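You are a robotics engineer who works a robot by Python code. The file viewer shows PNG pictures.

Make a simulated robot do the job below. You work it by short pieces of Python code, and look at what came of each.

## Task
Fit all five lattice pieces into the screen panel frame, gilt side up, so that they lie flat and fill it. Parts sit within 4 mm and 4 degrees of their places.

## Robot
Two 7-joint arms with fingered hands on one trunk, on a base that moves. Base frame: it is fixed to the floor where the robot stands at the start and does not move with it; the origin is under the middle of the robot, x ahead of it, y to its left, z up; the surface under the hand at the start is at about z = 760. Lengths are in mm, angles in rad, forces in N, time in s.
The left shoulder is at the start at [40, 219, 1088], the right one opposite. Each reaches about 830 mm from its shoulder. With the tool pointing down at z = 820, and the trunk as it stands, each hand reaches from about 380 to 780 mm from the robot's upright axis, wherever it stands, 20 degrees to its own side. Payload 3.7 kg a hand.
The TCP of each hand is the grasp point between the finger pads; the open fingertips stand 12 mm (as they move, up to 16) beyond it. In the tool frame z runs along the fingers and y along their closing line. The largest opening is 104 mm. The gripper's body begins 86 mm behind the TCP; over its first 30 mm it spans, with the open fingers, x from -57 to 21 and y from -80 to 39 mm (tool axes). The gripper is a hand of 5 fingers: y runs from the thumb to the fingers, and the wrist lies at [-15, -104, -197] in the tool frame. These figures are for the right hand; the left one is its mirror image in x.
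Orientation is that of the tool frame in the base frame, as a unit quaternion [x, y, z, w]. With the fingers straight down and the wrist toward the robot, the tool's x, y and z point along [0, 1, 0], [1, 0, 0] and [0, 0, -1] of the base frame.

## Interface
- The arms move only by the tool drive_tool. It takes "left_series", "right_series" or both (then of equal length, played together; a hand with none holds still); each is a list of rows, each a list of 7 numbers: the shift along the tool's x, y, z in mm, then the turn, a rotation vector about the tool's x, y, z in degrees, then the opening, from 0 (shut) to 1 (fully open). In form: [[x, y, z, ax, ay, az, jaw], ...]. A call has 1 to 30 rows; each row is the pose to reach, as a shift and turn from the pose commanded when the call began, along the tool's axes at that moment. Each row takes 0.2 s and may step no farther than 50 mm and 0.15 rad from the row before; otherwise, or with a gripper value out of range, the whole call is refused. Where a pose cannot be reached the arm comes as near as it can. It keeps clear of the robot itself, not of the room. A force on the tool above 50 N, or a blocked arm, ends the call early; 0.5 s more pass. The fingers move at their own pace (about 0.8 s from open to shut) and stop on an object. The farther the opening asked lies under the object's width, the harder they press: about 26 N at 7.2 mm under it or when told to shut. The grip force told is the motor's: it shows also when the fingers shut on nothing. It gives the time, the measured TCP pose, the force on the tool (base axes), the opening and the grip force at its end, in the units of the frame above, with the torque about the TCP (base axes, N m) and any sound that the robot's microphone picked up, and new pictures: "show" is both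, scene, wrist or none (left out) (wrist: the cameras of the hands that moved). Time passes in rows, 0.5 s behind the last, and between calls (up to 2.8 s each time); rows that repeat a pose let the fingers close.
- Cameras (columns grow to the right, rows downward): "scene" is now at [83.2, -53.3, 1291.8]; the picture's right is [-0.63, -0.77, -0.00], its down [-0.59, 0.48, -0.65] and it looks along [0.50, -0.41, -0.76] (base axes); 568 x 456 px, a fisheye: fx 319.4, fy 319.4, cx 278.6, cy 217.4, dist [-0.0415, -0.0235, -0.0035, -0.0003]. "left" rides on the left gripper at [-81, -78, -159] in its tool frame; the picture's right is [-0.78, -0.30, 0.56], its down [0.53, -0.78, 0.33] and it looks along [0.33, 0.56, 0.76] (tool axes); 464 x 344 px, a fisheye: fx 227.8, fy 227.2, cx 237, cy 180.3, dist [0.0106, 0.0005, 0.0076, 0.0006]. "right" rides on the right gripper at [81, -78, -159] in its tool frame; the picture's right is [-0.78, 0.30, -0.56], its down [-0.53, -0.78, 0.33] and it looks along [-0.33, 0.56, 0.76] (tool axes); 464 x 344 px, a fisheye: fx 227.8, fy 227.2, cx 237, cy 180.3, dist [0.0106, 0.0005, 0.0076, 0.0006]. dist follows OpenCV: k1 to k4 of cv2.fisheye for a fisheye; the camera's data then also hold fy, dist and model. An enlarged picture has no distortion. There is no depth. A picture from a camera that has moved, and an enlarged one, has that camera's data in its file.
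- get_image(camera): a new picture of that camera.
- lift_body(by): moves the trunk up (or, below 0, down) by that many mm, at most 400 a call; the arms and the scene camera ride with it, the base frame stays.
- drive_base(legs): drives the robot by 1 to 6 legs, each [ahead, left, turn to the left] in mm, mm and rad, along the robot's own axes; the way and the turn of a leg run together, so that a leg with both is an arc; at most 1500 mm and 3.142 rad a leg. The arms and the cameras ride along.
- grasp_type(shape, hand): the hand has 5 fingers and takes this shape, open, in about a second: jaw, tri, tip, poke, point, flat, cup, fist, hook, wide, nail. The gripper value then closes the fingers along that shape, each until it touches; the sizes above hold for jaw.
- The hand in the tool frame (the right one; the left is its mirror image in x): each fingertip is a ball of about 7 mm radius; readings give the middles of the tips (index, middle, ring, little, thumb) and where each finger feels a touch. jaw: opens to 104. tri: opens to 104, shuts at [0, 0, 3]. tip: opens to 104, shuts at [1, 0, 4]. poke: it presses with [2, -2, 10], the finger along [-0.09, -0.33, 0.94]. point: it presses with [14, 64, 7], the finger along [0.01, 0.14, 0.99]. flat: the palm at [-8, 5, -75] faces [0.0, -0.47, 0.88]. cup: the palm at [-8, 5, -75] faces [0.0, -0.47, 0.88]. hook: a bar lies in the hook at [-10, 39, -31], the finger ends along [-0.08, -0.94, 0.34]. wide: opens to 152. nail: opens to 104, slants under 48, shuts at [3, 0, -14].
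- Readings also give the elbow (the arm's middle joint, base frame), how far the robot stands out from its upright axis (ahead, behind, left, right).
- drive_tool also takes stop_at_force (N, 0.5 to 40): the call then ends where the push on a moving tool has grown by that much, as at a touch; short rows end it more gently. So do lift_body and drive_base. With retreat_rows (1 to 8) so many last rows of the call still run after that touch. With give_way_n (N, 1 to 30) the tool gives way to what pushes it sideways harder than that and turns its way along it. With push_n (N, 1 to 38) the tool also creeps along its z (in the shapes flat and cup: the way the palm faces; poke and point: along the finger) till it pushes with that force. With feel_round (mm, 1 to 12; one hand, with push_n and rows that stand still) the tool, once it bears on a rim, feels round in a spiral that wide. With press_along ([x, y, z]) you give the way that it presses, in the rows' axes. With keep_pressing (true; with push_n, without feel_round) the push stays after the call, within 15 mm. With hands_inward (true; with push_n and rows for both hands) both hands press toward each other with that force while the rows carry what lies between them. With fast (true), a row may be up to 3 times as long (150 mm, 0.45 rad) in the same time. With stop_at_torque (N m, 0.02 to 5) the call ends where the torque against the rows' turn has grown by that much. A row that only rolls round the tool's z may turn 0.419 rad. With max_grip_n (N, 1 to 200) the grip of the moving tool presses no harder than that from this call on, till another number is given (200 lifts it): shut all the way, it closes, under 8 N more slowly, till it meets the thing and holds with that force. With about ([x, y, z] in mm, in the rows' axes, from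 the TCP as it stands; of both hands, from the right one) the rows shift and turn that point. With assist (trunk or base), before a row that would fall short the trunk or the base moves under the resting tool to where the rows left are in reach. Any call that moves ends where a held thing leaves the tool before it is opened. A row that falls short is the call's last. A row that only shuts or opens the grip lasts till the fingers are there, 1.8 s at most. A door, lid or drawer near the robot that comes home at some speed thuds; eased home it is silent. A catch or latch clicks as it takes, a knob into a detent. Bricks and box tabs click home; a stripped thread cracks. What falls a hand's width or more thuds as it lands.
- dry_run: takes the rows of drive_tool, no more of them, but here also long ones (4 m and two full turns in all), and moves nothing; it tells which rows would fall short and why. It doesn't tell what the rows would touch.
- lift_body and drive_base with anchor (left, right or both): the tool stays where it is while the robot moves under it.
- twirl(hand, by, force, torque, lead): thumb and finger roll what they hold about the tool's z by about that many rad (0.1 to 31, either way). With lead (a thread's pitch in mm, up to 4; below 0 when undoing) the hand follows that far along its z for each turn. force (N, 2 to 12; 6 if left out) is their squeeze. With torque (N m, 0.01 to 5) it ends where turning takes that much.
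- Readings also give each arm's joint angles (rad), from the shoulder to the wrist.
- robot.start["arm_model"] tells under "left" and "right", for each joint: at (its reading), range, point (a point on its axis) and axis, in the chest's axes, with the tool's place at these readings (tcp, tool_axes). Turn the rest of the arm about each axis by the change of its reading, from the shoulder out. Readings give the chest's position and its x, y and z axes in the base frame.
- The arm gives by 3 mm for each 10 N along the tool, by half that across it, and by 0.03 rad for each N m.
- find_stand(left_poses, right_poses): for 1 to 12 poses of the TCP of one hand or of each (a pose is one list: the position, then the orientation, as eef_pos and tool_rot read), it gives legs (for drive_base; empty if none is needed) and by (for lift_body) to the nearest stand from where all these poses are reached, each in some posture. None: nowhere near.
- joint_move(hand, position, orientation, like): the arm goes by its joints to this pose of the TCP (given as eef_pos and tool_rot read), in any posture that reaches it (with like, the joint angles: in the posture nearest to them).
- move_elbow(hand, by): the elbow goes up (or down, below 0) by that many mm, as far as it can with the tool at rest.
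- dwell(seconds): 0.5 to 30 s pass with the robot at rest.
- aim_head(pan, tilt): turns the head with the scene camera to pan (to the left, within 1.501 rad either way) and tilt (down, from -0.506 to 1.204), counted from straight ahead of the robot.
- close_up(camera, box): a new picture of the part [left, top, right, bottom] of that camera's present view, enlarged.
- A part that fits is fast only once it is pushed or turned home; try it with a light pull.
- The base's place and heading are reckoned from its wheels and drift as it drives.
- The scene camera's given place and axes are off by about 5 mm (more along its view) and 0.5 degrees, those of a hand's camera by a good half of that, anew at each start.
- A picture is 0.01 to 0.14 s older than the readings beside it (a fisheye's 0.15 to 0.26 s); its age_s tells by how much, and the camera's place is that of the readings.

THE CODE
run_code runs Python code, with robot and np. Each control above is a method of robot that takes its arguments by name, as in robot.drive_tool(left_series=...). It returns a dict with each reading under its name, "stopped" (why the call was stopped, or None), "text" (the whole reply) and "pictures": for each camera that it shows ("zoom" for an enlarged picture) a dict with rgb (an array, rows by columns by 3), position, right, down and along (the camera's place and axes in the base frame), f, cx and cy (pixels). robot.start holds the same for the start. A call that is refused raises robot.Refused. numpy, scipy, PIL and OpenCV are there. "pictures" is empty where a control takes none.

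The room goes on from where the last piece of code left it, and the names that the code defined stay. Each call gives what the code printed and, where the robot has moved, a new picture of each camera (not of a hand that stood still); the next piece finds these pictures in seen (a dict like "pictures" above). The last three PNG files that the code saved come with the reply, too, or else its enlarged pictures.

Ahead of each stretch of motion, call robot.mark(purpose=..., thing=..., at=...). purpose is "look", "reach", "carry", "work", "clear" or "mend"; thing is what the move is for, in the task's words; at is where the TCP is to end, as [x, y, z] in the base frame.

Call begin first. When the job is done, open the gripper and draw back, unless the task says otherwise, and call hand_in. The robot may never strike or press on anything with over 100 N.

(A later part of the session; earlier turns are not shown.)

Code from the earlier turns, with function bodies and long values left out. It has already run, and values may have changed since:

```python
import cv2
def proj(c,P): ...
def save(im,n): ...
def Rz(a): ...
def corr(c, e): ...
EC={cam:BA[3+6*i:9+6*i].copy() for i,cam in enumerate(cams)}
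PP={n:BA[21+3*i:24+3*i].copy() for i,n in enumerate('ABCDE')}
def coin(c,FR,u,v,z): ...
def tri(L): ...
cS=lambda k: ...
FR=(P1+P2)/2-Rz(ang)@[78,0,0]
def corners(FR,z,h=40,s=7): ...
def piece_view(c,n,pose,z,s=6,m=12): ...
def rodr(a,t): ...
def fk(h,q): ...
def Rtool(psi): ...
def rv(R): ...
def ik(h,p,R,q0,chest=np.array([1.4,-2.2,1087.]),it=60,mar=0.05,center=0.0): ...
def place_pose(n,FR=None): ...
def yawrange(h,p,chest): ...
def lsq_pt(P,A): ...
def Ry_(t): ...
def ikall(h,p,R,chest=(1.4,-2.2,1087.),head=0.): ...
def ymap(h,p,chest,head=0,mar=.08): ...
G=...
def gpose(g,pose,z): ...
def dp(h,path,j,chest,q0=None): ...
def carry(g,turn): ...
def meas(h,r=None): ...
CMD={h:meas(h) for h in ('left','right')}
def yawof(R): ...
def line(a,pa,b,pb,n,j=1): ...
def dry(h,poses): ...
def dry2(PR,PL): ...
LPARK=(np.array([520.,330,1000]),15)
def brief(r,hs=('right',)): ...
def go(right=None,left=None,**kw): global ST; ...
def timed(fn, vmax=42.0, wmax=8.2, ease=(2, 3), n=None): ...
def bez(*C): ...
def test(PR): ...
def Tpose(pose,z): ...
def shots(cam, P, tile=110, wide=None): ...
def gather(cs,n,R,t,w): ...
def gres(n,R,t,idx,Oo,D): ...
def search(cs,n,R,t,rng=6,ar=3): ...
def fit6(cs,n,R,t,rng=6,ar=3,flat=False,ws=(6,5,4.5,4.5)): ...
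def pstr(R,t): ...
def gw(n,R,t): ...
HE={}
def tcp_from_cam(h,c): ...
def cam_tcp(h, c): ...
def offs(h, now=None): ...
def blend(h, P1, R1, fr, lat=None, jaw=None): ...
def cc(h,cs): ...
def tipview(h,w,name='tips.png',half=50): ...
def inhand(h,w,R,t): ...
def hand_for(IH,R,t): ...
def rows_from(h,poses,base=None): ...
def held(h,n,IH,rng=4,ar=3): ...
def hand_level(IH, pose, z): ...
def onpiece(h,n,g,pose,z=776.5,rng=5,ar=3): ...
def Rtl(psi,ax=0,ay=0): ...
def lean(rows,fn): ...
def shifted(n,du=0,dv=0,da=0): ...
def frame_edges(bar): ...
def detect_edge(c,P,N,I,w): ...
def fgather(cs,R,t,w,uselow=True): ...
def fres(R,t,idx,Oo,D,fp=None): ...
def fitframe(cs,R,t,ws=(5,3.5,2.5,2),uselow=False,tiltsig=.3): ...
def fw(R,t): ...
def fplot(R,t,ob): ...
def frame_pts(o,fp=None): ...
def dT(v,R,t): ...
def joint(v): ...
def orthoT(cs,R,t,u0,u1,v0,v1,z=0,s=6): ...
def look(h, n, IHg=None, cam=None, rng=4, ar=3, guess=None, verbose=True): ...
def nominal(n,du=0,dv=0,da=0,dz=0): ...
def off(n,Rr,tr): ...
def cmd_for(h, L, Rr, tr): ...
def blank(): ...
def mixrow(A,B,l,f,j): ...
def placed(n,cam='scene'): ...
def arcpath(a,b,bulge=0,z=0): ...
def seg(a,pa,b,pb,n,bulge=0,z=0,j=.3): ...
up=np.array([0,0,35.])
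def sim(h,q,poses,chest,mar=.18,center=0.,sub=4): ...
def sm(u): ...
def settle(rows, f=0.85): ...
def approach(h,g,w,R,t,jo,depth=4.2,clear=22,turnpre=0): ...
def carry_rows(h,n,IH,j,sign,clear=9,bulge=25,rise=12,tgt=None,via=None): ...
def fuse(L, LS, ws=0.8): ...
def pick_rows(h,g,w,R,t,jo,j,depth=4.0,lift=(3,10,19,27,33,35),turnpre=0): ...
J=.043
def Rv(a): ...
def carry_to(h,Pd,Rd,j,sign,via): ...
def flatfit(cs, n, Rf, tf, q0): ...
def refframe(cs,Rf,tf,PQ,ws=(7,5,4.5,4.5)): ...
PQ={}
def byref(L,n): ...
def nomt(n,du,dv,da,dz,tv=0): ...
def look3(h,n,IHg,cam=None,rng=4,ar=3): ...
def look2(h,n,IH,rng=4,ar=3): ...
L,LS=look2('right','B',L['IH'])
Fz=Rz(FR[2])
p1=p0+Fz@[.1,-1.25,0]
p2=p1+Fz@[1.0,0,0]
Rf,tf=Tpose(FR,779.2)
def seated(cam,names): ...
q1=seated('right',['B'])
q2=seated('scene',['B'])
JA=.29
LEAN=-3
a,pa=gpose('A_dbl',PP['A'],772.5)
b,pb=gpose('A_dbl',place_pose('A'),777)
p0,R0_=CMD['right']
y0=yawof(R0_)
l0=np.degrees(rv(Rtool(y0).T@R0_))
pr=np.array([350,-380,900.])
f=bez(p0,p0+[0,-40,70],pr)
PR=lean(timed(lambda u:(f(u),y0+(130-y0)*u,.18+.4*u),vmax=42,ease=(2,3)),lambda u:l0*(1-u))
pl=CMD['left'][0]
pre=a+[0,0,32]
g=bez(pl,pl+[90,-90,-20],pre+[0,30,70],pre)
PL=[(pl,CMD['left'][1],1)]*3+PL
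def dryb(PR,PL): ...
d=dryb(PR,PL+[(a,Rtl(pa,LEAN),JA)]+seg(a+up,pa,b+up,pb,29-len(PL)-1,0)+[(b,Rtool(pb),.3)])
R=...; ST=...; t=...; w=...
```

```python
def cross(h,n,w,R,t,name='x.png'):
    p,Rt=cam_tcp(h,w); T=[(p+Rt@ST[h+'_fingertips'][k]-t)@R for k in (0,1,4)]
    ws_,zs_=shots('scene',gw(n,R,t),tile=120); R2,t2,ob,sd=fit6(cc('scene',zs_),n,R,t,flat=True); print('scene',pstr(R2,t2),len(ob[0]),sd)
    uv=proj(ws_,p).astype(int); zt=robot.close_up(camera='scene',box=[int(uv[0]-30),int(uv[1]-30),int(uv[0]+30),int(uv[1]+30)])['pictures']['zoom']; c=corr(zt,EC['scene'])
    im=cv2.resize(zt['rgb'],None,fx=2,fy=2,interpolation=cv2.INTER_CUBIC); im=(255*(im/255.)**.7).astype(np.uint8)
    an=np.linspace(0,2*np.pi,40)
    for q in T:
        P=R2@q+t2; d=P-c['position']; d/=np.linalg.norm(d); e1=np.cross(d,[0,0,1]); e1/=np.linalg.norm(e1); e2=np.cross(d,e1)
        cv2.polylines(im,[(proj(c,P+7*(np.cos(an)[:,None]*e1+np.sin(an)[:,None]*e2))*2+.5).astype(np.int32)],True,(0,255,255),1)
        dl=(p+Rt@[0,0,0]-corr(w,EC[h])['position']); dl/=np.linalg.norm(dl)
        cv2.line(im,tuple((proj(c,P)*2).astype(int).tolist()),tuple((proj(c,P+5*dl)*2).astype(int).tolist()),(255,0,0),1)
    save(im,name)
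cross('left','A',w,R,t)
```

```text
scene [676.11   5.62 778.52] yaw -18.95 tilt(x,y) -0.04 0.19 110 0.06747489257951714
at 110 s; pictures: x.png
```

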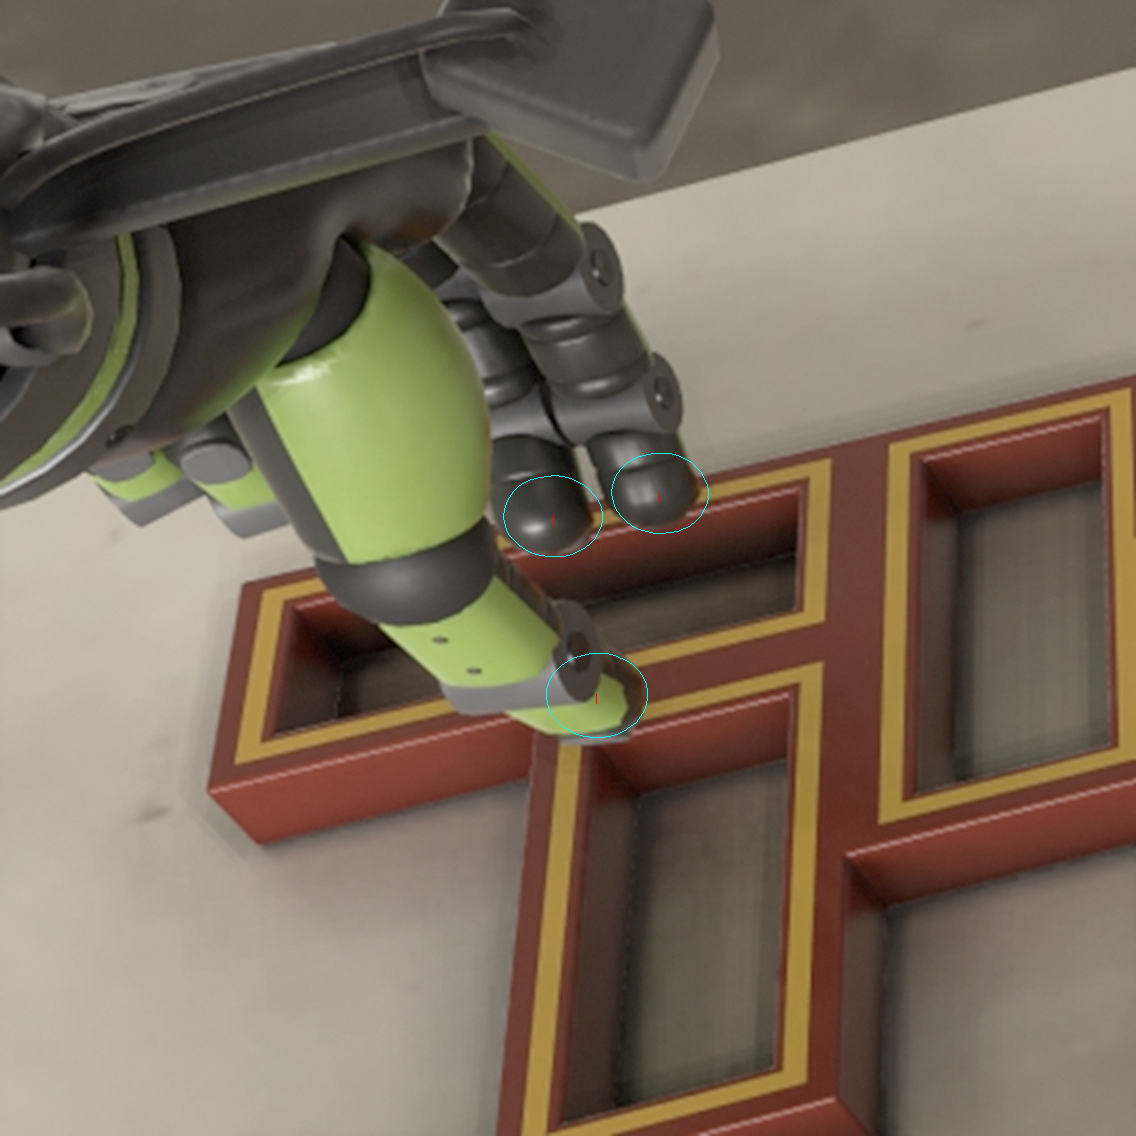

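```python
pose=np.array([t[0],t[1],np.degrees(np.arctan2(R[1,0],R[0,0]))]); a,pa=gpose('A_dbl',pose,t[2]); Rl=Rtool(pa); o_=offs('left',cam_tcp('left',w))
T_=lambda x,y,d:o_(a+Rl@[x,y,d],Rtl(pa,LEAN))
A=CMD['left']; B=T_(-.9,-1.5,-8)
rows=[mixrow(A,B,l,f,JA) for l,f in ((.6,.2),(1,.58),(1,1))]+[(*T_(-.9,y,d),JA) for y,d in ((-1.6,-3),(-2.2,.3),(-3.0,2.6),(-3.3,3.7),(-3.3,3.9))]
r=go(left=rows,stop_at_force=3.5)
if r['stopped']: CMD['left']=(meas('left')[0],rows[-1][1])
w,z,R,t=onpiece('left','A','A_dbl',PP['A'],z=777); tipview('left',w)
```

```text
t 111.7 stopped None chest [1.5, -2.4, 1088.9] base [-0.5, 0.7, 0.001]
left [685.8  15.2 774.6] yaw -19.38 err [-2.64 -0.09  1.66] [-0.08  0.23 -0.13] F [-0.5, -0.4, 0.0] M [0.01, 0.0, -0.01] gap 28.5 0.1
  q [1.316, 0.138, -1.492, 0.845, -2.126, 0.794, -2.613] elbow [347.9, 244.1, 1011.1] tips [[-8.1, 22.0, 4.4], [8.8, 22.4, 4.2], [25.1, -7.5, -54.4], [37.2, -8.4, -62.4], [0.0, -22.5, 3.4]]
   left joints allow a turn about the tool's z of [0.175, -0.873]
A [678.52   5.42 779.02] yaw -19.09 tilt(x,y) 0.13 -0.05 132 0.016
tcp by cam [687.39  14.31 775.32] -19.42 read [685.8  15.2 774.6]
tips from wall middle, top (tool axes): [-9.76 18.97  6.87] [ 7.14 19.46  6.64] [ -1.41 -25.46   8.4 ]
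at 112 s; pictures: scene, left, tips.png
```

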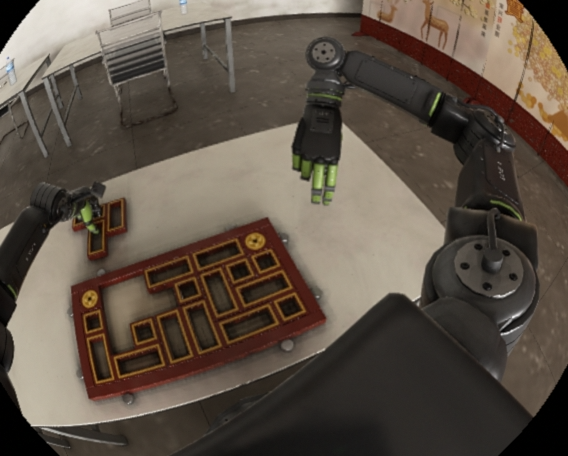

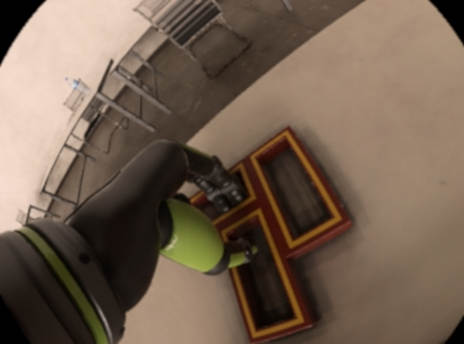

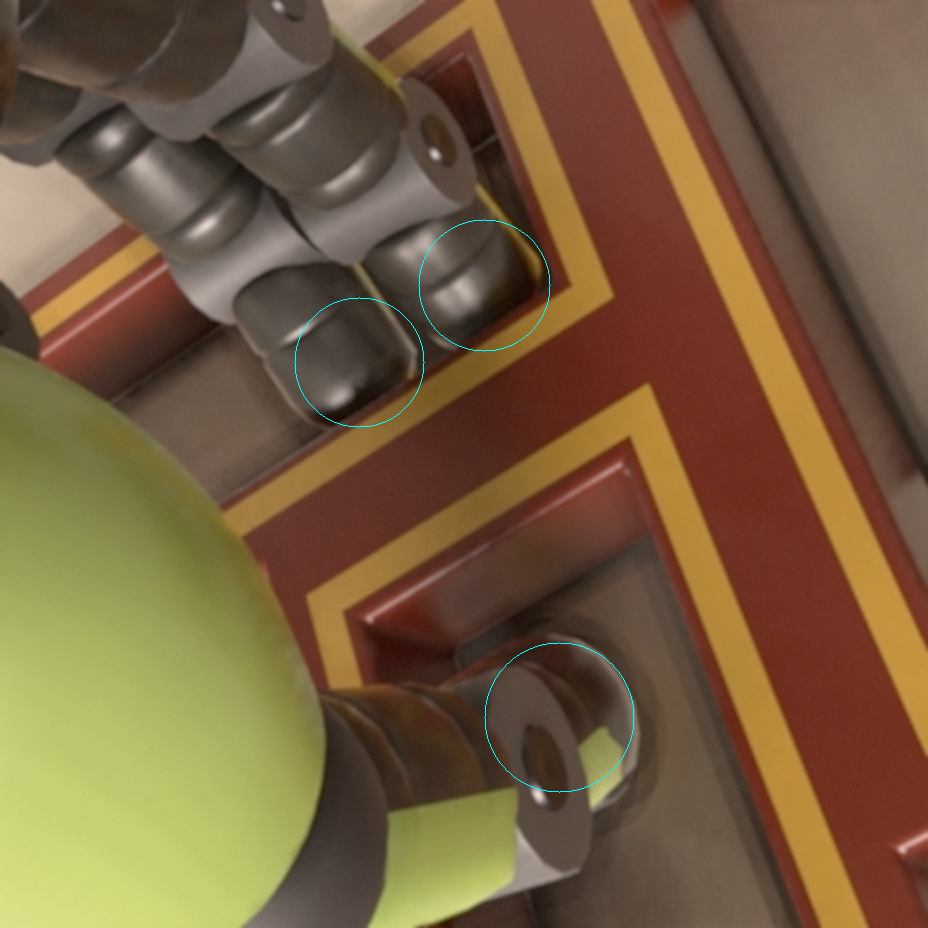

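```python
p0,R0_=CMD['left']; J=(21-5.5)/104; p1=p0-[0,0,1.2]; p2=p1+Rl@[0,2.0,0]
IH=inhand('left',w,R,t); IH=(IH[0],IH[1]+[0,1.5,-1.2])
robot.mark(purpose='carry',thing='lattice piece A',at=list(map(float,b)))
r=go(left=[(p1,R0_,JA),(p2,R0_,J),(p2,R0_,J),(p2,R0_,J)]+[(p2+[0,0,d],R0_,J) for d in (3,9,17,24,28,29)])
w,z,R,t,IH=held('left','A',IH,rng=6,ar=6); tipview('left',w)
```

```text
t 114.1 stopped None chest [1.6, -2.5, 1088.8] base [-0.5, 0.7, 0.001]
left [688.   15.  801.5] yaw -19.38 err [-2.33  0.36  0.76] [-0.08  0.23 -0.13] F [0.2, -0.3, -1.1] M [-0.04, 0.02, -0.01] gap 17.5 6.8
  q [1.361, 0.15, -1.48, 0.873, -2.1, 0.841, -2.618] elbow [347.4, 248.4, 1024.4] tips [[-9.5, 14.4, 3.8], [9.2, 15.0, 2.8], [26.0, -4.0, -64.8], [37.4, -6.7, -70.4], [-0.1, -16.9, 3.1]]
   left_touch [[-9.3, 11.0, 4.4], [8.8, 10.1, 3.5], None, None, [-0.1, -11.1, 4.1]]
   left joints allow a turn about the tool's z of [0.175, -1.047]
held [675.86   5.76 805.41] yaw -19.79 tilt(x,y) 1.16 -1.18 130 0.031 in hand [-12.06  -9.35  -4.39] change [-0.73 -5.66  0.84] [-0.8   1.39  0.75]
at 114 s; pictures: scene, left, tips.png
```

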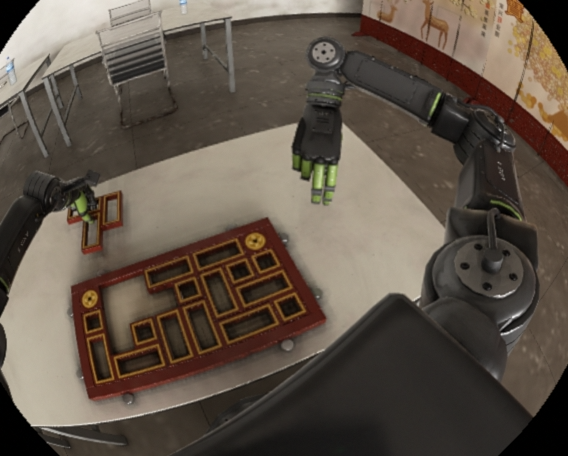

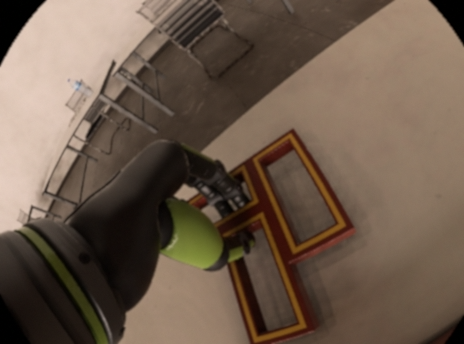

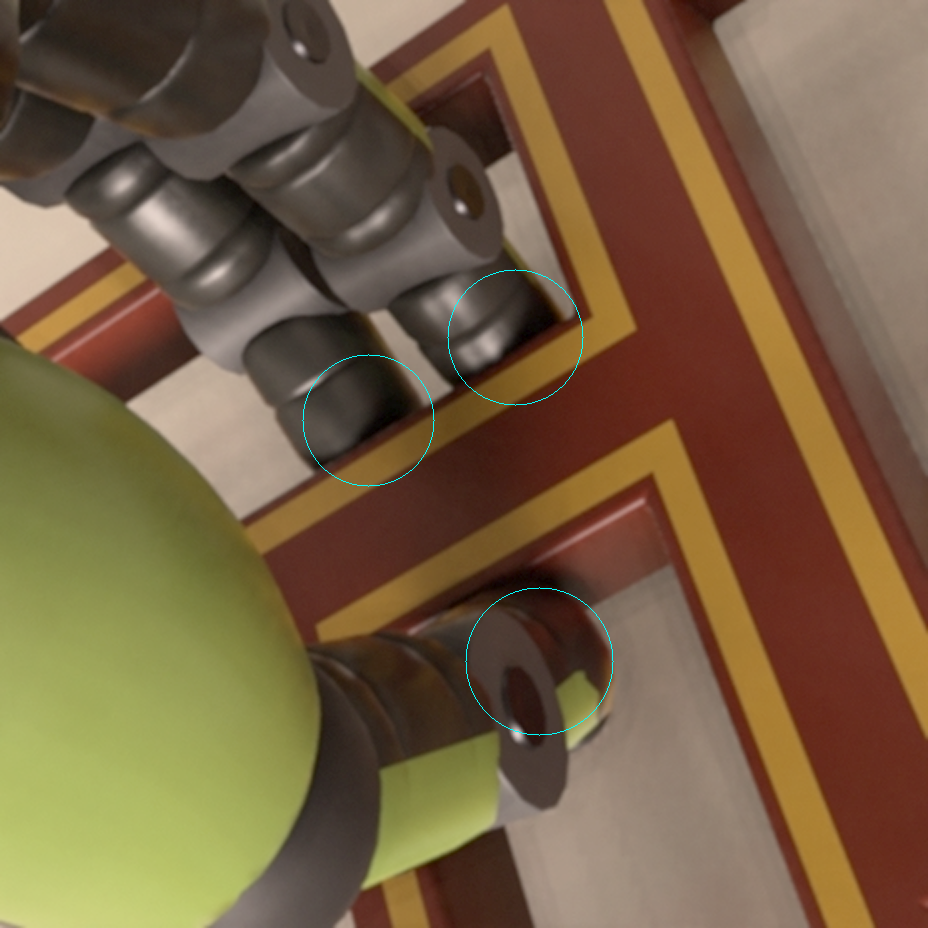

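```python
Rn,tn=nominal('A',-.3,.1,0,16+8); Rf,tf=Tpose(FR,780.5)
Pd,Rd=hand_for(IH,Rf@Rn,tf+Rf@tn); p0=CMD['left'][0]
PL=carry_to('left',Pd,Rd,J,1,[p0+(Pd-p0)*.2+[0,0,26],p0+(Pd-p0)*.8+[0,0,16]]); print(len(PL),Pd)
d=dry('left',PL+[(PL[-1][0]-[0,0,28],PL[-1][1],J)]); print(d)
if d.startswith('every'):
    r=go(left=PL)
    L,LS=look2('left','A',IH,rng=5,ar=4); blank()
```

```text
15 [416.15  36.41 802.02]
every row is in reach
left fingertips at the last pose, as now bent (base frame): [[426.0, 50.0, 773.0], [409.0, 54.0, 774.0], [385.0, 38.0, 840.0], [374.0, 38.0, 845.0], [410.0, 21.0, 772.0]]
t 117.7 stopped None chest [1.2, -2.0, 1091.8] base [-0.5, 0.7, 0.001]
left [414.2  37.8 804.2] yaw 75.77 err [-1.95  1.39  2.18] [-0.13  0.58 -0.08] F [0.0, 0.7, -0.8] M [0.01, 0.02, 0.02] gap 17.1 5.6
  q [1.588, 0.045, -1.895, 1.658, -1.737, 1.911, -0.204] elbow [358.1, 216.0, 1092.7] tips [[-9.5, 14.4, 3.8], [8.9, 15.2, 3.4], [24.7, -4.1, -66.7], [37.2, -6.3, -71.7], [-0.1, -16.9, 3.1]]
   left_touch [[-9.0, 8.7, 4.1], [8.7, 10.2, 3.0], None, None, [0.4, -11.7, 2.5]]
   left joints allow a turn about the tool's z of [2.443, -3.491]
left piece pts 125 0.016
in hand [-12.59  -9.68  -3.58] change [-0.54 -0.33  0.81] [-0.57  1.77  0.23]
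by seated pieces [366.48 -59.51 779.85] yaw -14.67 tilt(x,y) -0.13 0.23 164 0.021 
   A off (u,v,z) [-1.77  0.95 27.03] turn -0.24 tilt about u,v 0.31 2.17
scene piece pts 90 0.044
by seated pieces [368.34 -59.45 779.53] yaw -14.56 tilt(x,y) -0.01 0.01 618 0.047 
   A off (u,v,z) [-1.84  1.07 26.62] turn -0.26 tilt about u,v 0.39 2.42
at 118 s; pictures: scene, left
```

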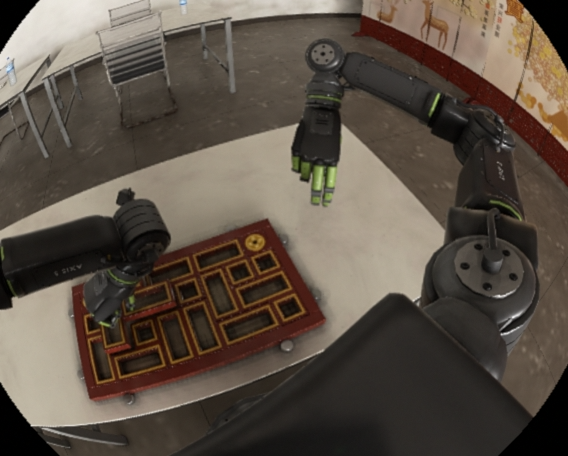

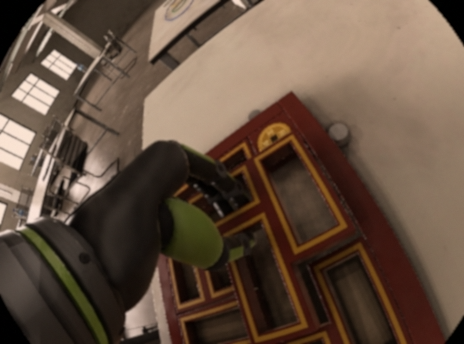

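```python
LF=fuse(L,LS,.35)
A=CMD['left']; B=cmd_for('left',LF,*nomt('A',-.3,.15,0,18.5,0))
r=go(left=[mixrow(A,B,l,f,J) for l,f in ((.5,.25),(.95,.65),(1,.93),(1,1))])
L,LS=look2('left','A',L['IH'],rng=3,ar=2); blank()
```

```text
t 118.8 stopped None chest [0.6, -1.3, 1087.9] base [-0.5, 0.7, 0.001]
left [415.9  37.6 795.5] yaw 76.03 err [-1.54  2.51  2.42] [ 0.02  0.45 -0.17] F [0.2, -1.0, -1.6] M [0.01, 0.03, -0.02] gap 17.1 6.1
  q [1.623, 0.03, -1.953, 1.672, -1.723, 1.85, -0.155] elbow [356.4, 209.8, 1098.4] tips [[-9.5, 14.4, 3.8], [8.9, 15.2, 3.4], [24.7, -4.1, -66.7], [37.2, -6.3, -71.7], [-0.1, -16.9, 3.1]]
   left_touch [[-8.4, 9.2, 4.6], [9.3, 10.8, 3.3], None, None, [0.0, -11.3, 2.0]]
   left joints allow a turn about the tool's z of [2.443, -3.491]
left piece pts 124 0.011
in hand [-12.62  -9.72  -3.53] change [-0.02 -0.04  0.05] [0.01 0.17 0.  ]
by seated pieces [367.37 -58.26 778.37] yaw -14.58 tilt(x,y) -0.11 0.04 174 0.03 
   A off (u,v,z) [-0.38  0.01 18.82] turn 0.11 tilt about u,v 0.17 0.13
scene piece pts 85 0.026
by seated pieces [368.28 -59.4  779.93] yaw -14.57 tilt(x,y) -0.04 -0.08 602 0.044 
   A off (u,v,z) [-0.42  0.07 18.82] turn 0.09 tilt about u,v 0.15 0.30
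at 119 s; pictures: scene, left
```

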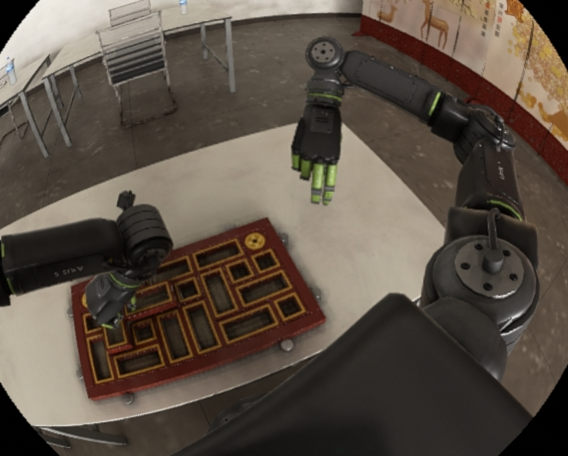

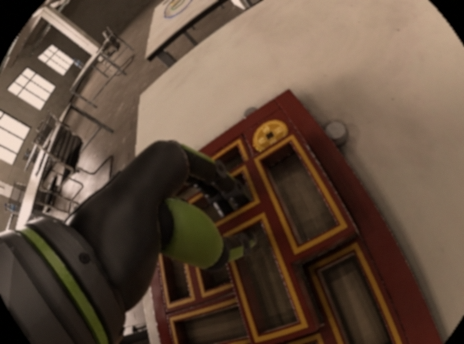

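```python
LF=fuse(L,LS,.35)
A=CMD['left']; B=(A[0]+Rz(FR[2])@[.05,.1,0]-[0,0,19.6],A[1])
r=go(left=[mixrow(A,B,1,f,J) for f in (.08,.18,.32,.52,.72,.88,.97,1)],stop_at_force=5)
if r['stopped']: CMD['left']=(meas('left')[0],A[1])
L,LS=look2('left','A',L['IH'],rng=3,ar=2); blank()
```

```text
t 120.6 stopped None chest [0.3, -1.4, 1087.9] base [-0.5, 0.7, 0.001]
left [414.9  36.6 777.3] yaw 76.04 err [-2.61  1.42  3.82] [-0.26  0.03 -0.18] F [0.2, 0.9, 0.6] M [-0.01, 0.01, -0.03] gap 17.2 6.7
  q [1.59, 0.019, -1.977, 1.653, -1.754, 1.824, -0.145] elbow [359.4, 206.8, 1085.0] tips [[-9.5, 14.4, 3.8], [8.9, 15.2, 3.4], [24.7, -4.1, -66.7], [37.2, -6.3, -71.7], [-1.2, -16.8, 2.2]]
   left_touch [[-9.3, 10.3, 3.0], [8.7, 10.2, 3.2], None, None, [-1.2, -11.3, 3.0]]
   left joints allow a turn about the tool's z of [2.618, -3.491]
left piece pts 123 0.015
in hand [-12.58  -9.64  -4.  ] change [ 0.03  0.08 -0.47] [0.08 0.19 0.05]
by seated pieces [367.33 -58.89 781.69] yaw -14.54 tilt(x,y) -0.08 0.04 154 0.023 
   A off (u,v,z) [ 0.02 -0.17  0.05] turn 0.04 tilt about u,v -0.03 -0.01
scene piece pts 84 0.022
by seated pieces [368.16 -59.53 779.94] yaw -14.57 tilt(x,y) -0.02 -0.07 600 0.043 
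   A off (u,v,z) [-0.04 -0.14 -0.07] turn 0.01 tilt about u,v -0.10 0.12
at 121 s; pictures: scene, left
```

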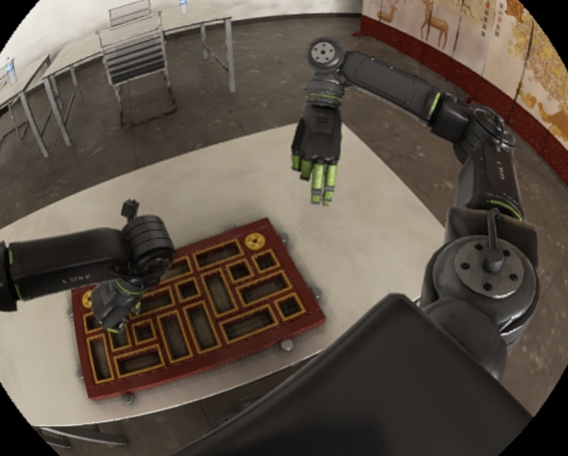

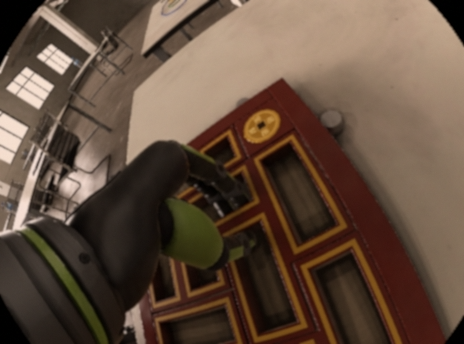

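```python
PQ['A']=np.array([0,-.15,0.])
p0,R0_=CMD['left']; y0=yawof(R0_); l0=np.degrees(rv(Rtool(y0).T@R0_)); ty=R0_[:,1]; ty=np.r_[ty[:2],0]
p1=p0-ty*1.0; p2=p0-ty*2.0; st=p2+[0,0,16]; end=np.array([440,270,930.])
rel=[(p0,R0_,.255),(p1,R0_,.255),(p2+[0,0,3],R0_,.28),(p2+[0,0,8],R0_,.29),(st,R0_,.29)]
f=bez(st,st+[0,10,75],end)
PL=rel+lean(timed(lambda u:(f(u),y0+(55-y0)*sm(u),.29+.71*sm(u*1.3-.1)),vmax=36,ease=(1,3)),lambda u:l0*(1-u))
PR=[(*CMD['right'],PL[i][2] if PL[i][2]>.58 else .58) for i in range(len(PL))]
d=dryb(PR,PL); print(d)
if d.startswith('every'):
    robot.mark(purpose='clear',thing='lattice piece A',at=list(map(float,end)))
    r=go(right=PR,left=PL)
    Rf,tf=Tpose(FR,779.7)
    w,z=shots('scene',np.vstack([fw(Rf,tf)]+[gw(m,Rf@nominal(m)[0],tf+Rf@nominal(m)[1]) for m in 'ABCDE']),tile=90); cs=cc('scene',z)
    R1,t1,ob,sd=fitframe(cs,Rf,tf,uselow=True,ws=(5,3.5,2.5,2.5)); print('frame',pstr(R1,t1),len(ob[0]),round(sd,2),'start',FR)
    for n in 'ABCDE':
        R,t,ob,sd=fit6(cs,n,R1@nominal(n)[0],t1+R1@nominal(n)[1]); print(n,off(n,R1.T@R,R1.T@(t-t1)),len(ob[0]),round(sd,3))
    save(orthoT(cs,R1,t1,-150,150,-255,255,1.3,2.5),'final.png')
```

```text
every row is in reach
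t 124.8 stopped None chest [1.6, -1.8, 1089.6] base [-0.5, 0.7, 0.001]
right [ 348.4 -376.7  899.1] yaw 129.99 err [-1.6  3.3 -0.9] [-0.22 -0.08 -0.01] F [-0.3, -0.4, 0.3] M [0.01, 0.0, -0.03] gap 98.4 0.1
  q [1.23, 1.285, -1.115, 1.634, 2.11, -1.902, -1.798] elbow [143.3, -521.6, 1063.1] tips [[8.8, 56.8, 2.3], [-8.7, 59.3, 3.5], [-25.0, -7.6, -56.1], [-35.8, -7.9, -60.9], [0.1, -59.0, 1.9]]
left [437.7 272.3 931.5] yaw 54.83 err [-2.3  2.3  1.5] [-0.33  0.47 -0.17] F [-0.1, -0.6, 0.6] M [0.01, 0.02, 0.01] gap 95.1 0.0
  q [2.162, 0.85, -2.133, 2.136, -1.834, 1.642, -0.991] elbow [232.3, 447.7, 1203.9] tips [[-9.1, 57.8, 2.9], [8.6, 58.7, 4.0], [25.1, -6.5, -54.3], [36.3, -7.9, -61.5], [-0.5, -59.6, 0.5]]
   left joints allow a turn about the tool's z of [1.571, -4.538]
   right joints allow a turn about the tool's z of [3.316, -1.396]
frame [368.27 -59.52 779.86] yaw -14.55 tilt(x,y) -0.01 -0.00 361 0.12 start [368.17 -59.5  -14.54]
A off (u,v,z) [-0.05 -0.17  0.12] turn 0.08 tilt about u,v -0.04 0.03 209 0.049
B off (u,v,z) [-0.8  -0.1   0.39] turn 0.01 tilt about u,v -0.06 -0.03 212 0.039
C off (u,v,z) [0.6  0.25 0.33] turn -0.04 tilt about u,v -0.03 0.08 183 0.051
D off (u,v,z) [ 0.61 -0.35 -0.14] turn 0.12 tilt about u,v -0.04 -0.09 171 0.019
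E off (u,v,z) [-0.68 -0.95 -0.05] turn 0.01 tilt about u,v 0.10 -0.18 170 0.077
at 127 s; pictures: scene, right, left, final.png
```

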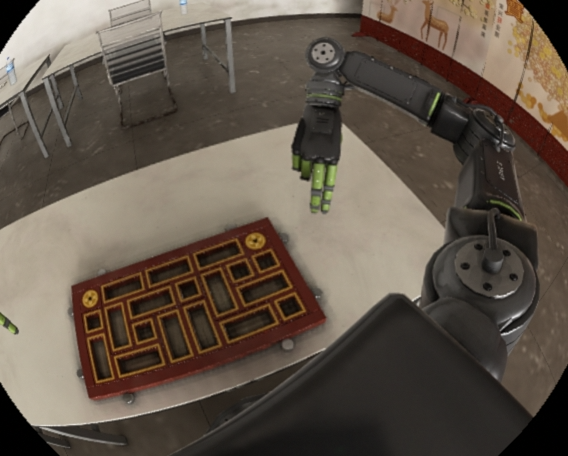

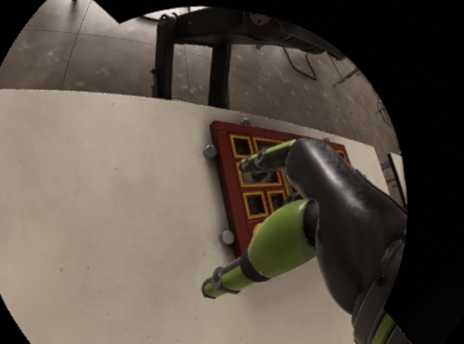

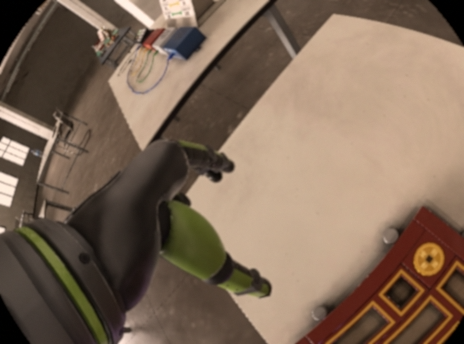

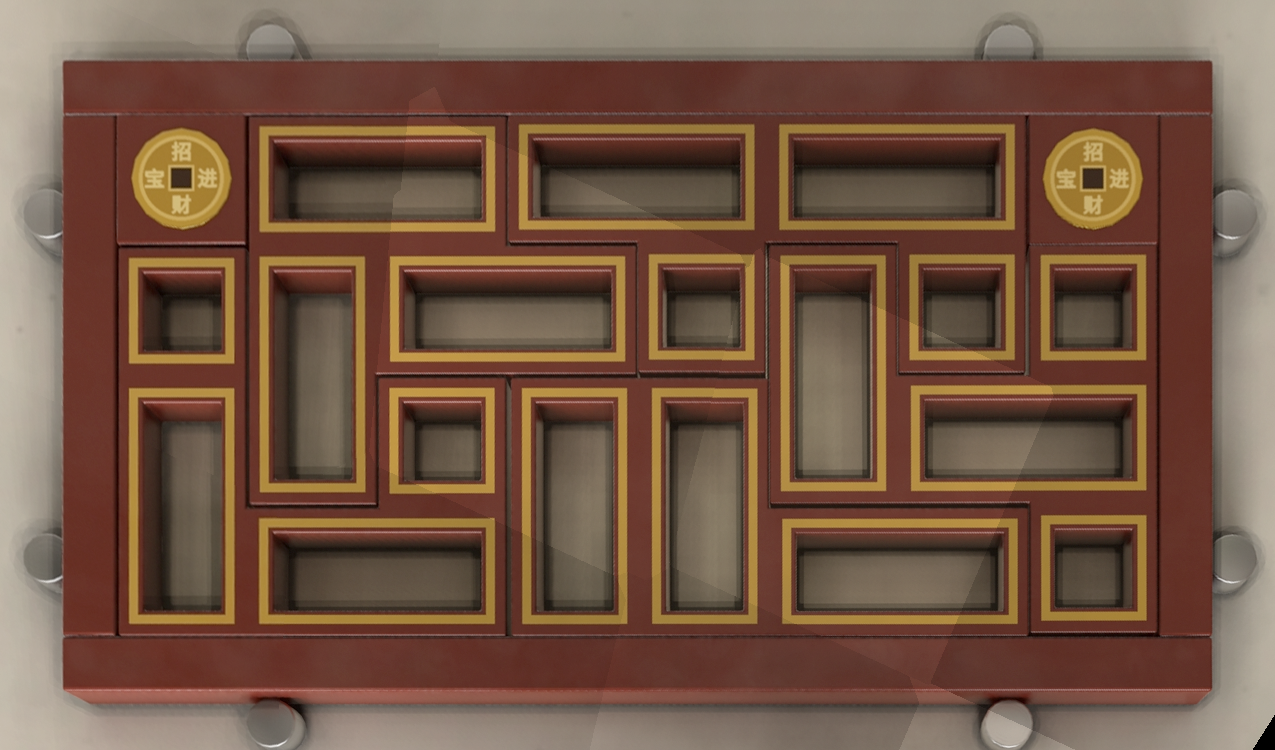

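Request:
hand_in()

```text
Handed in.
```

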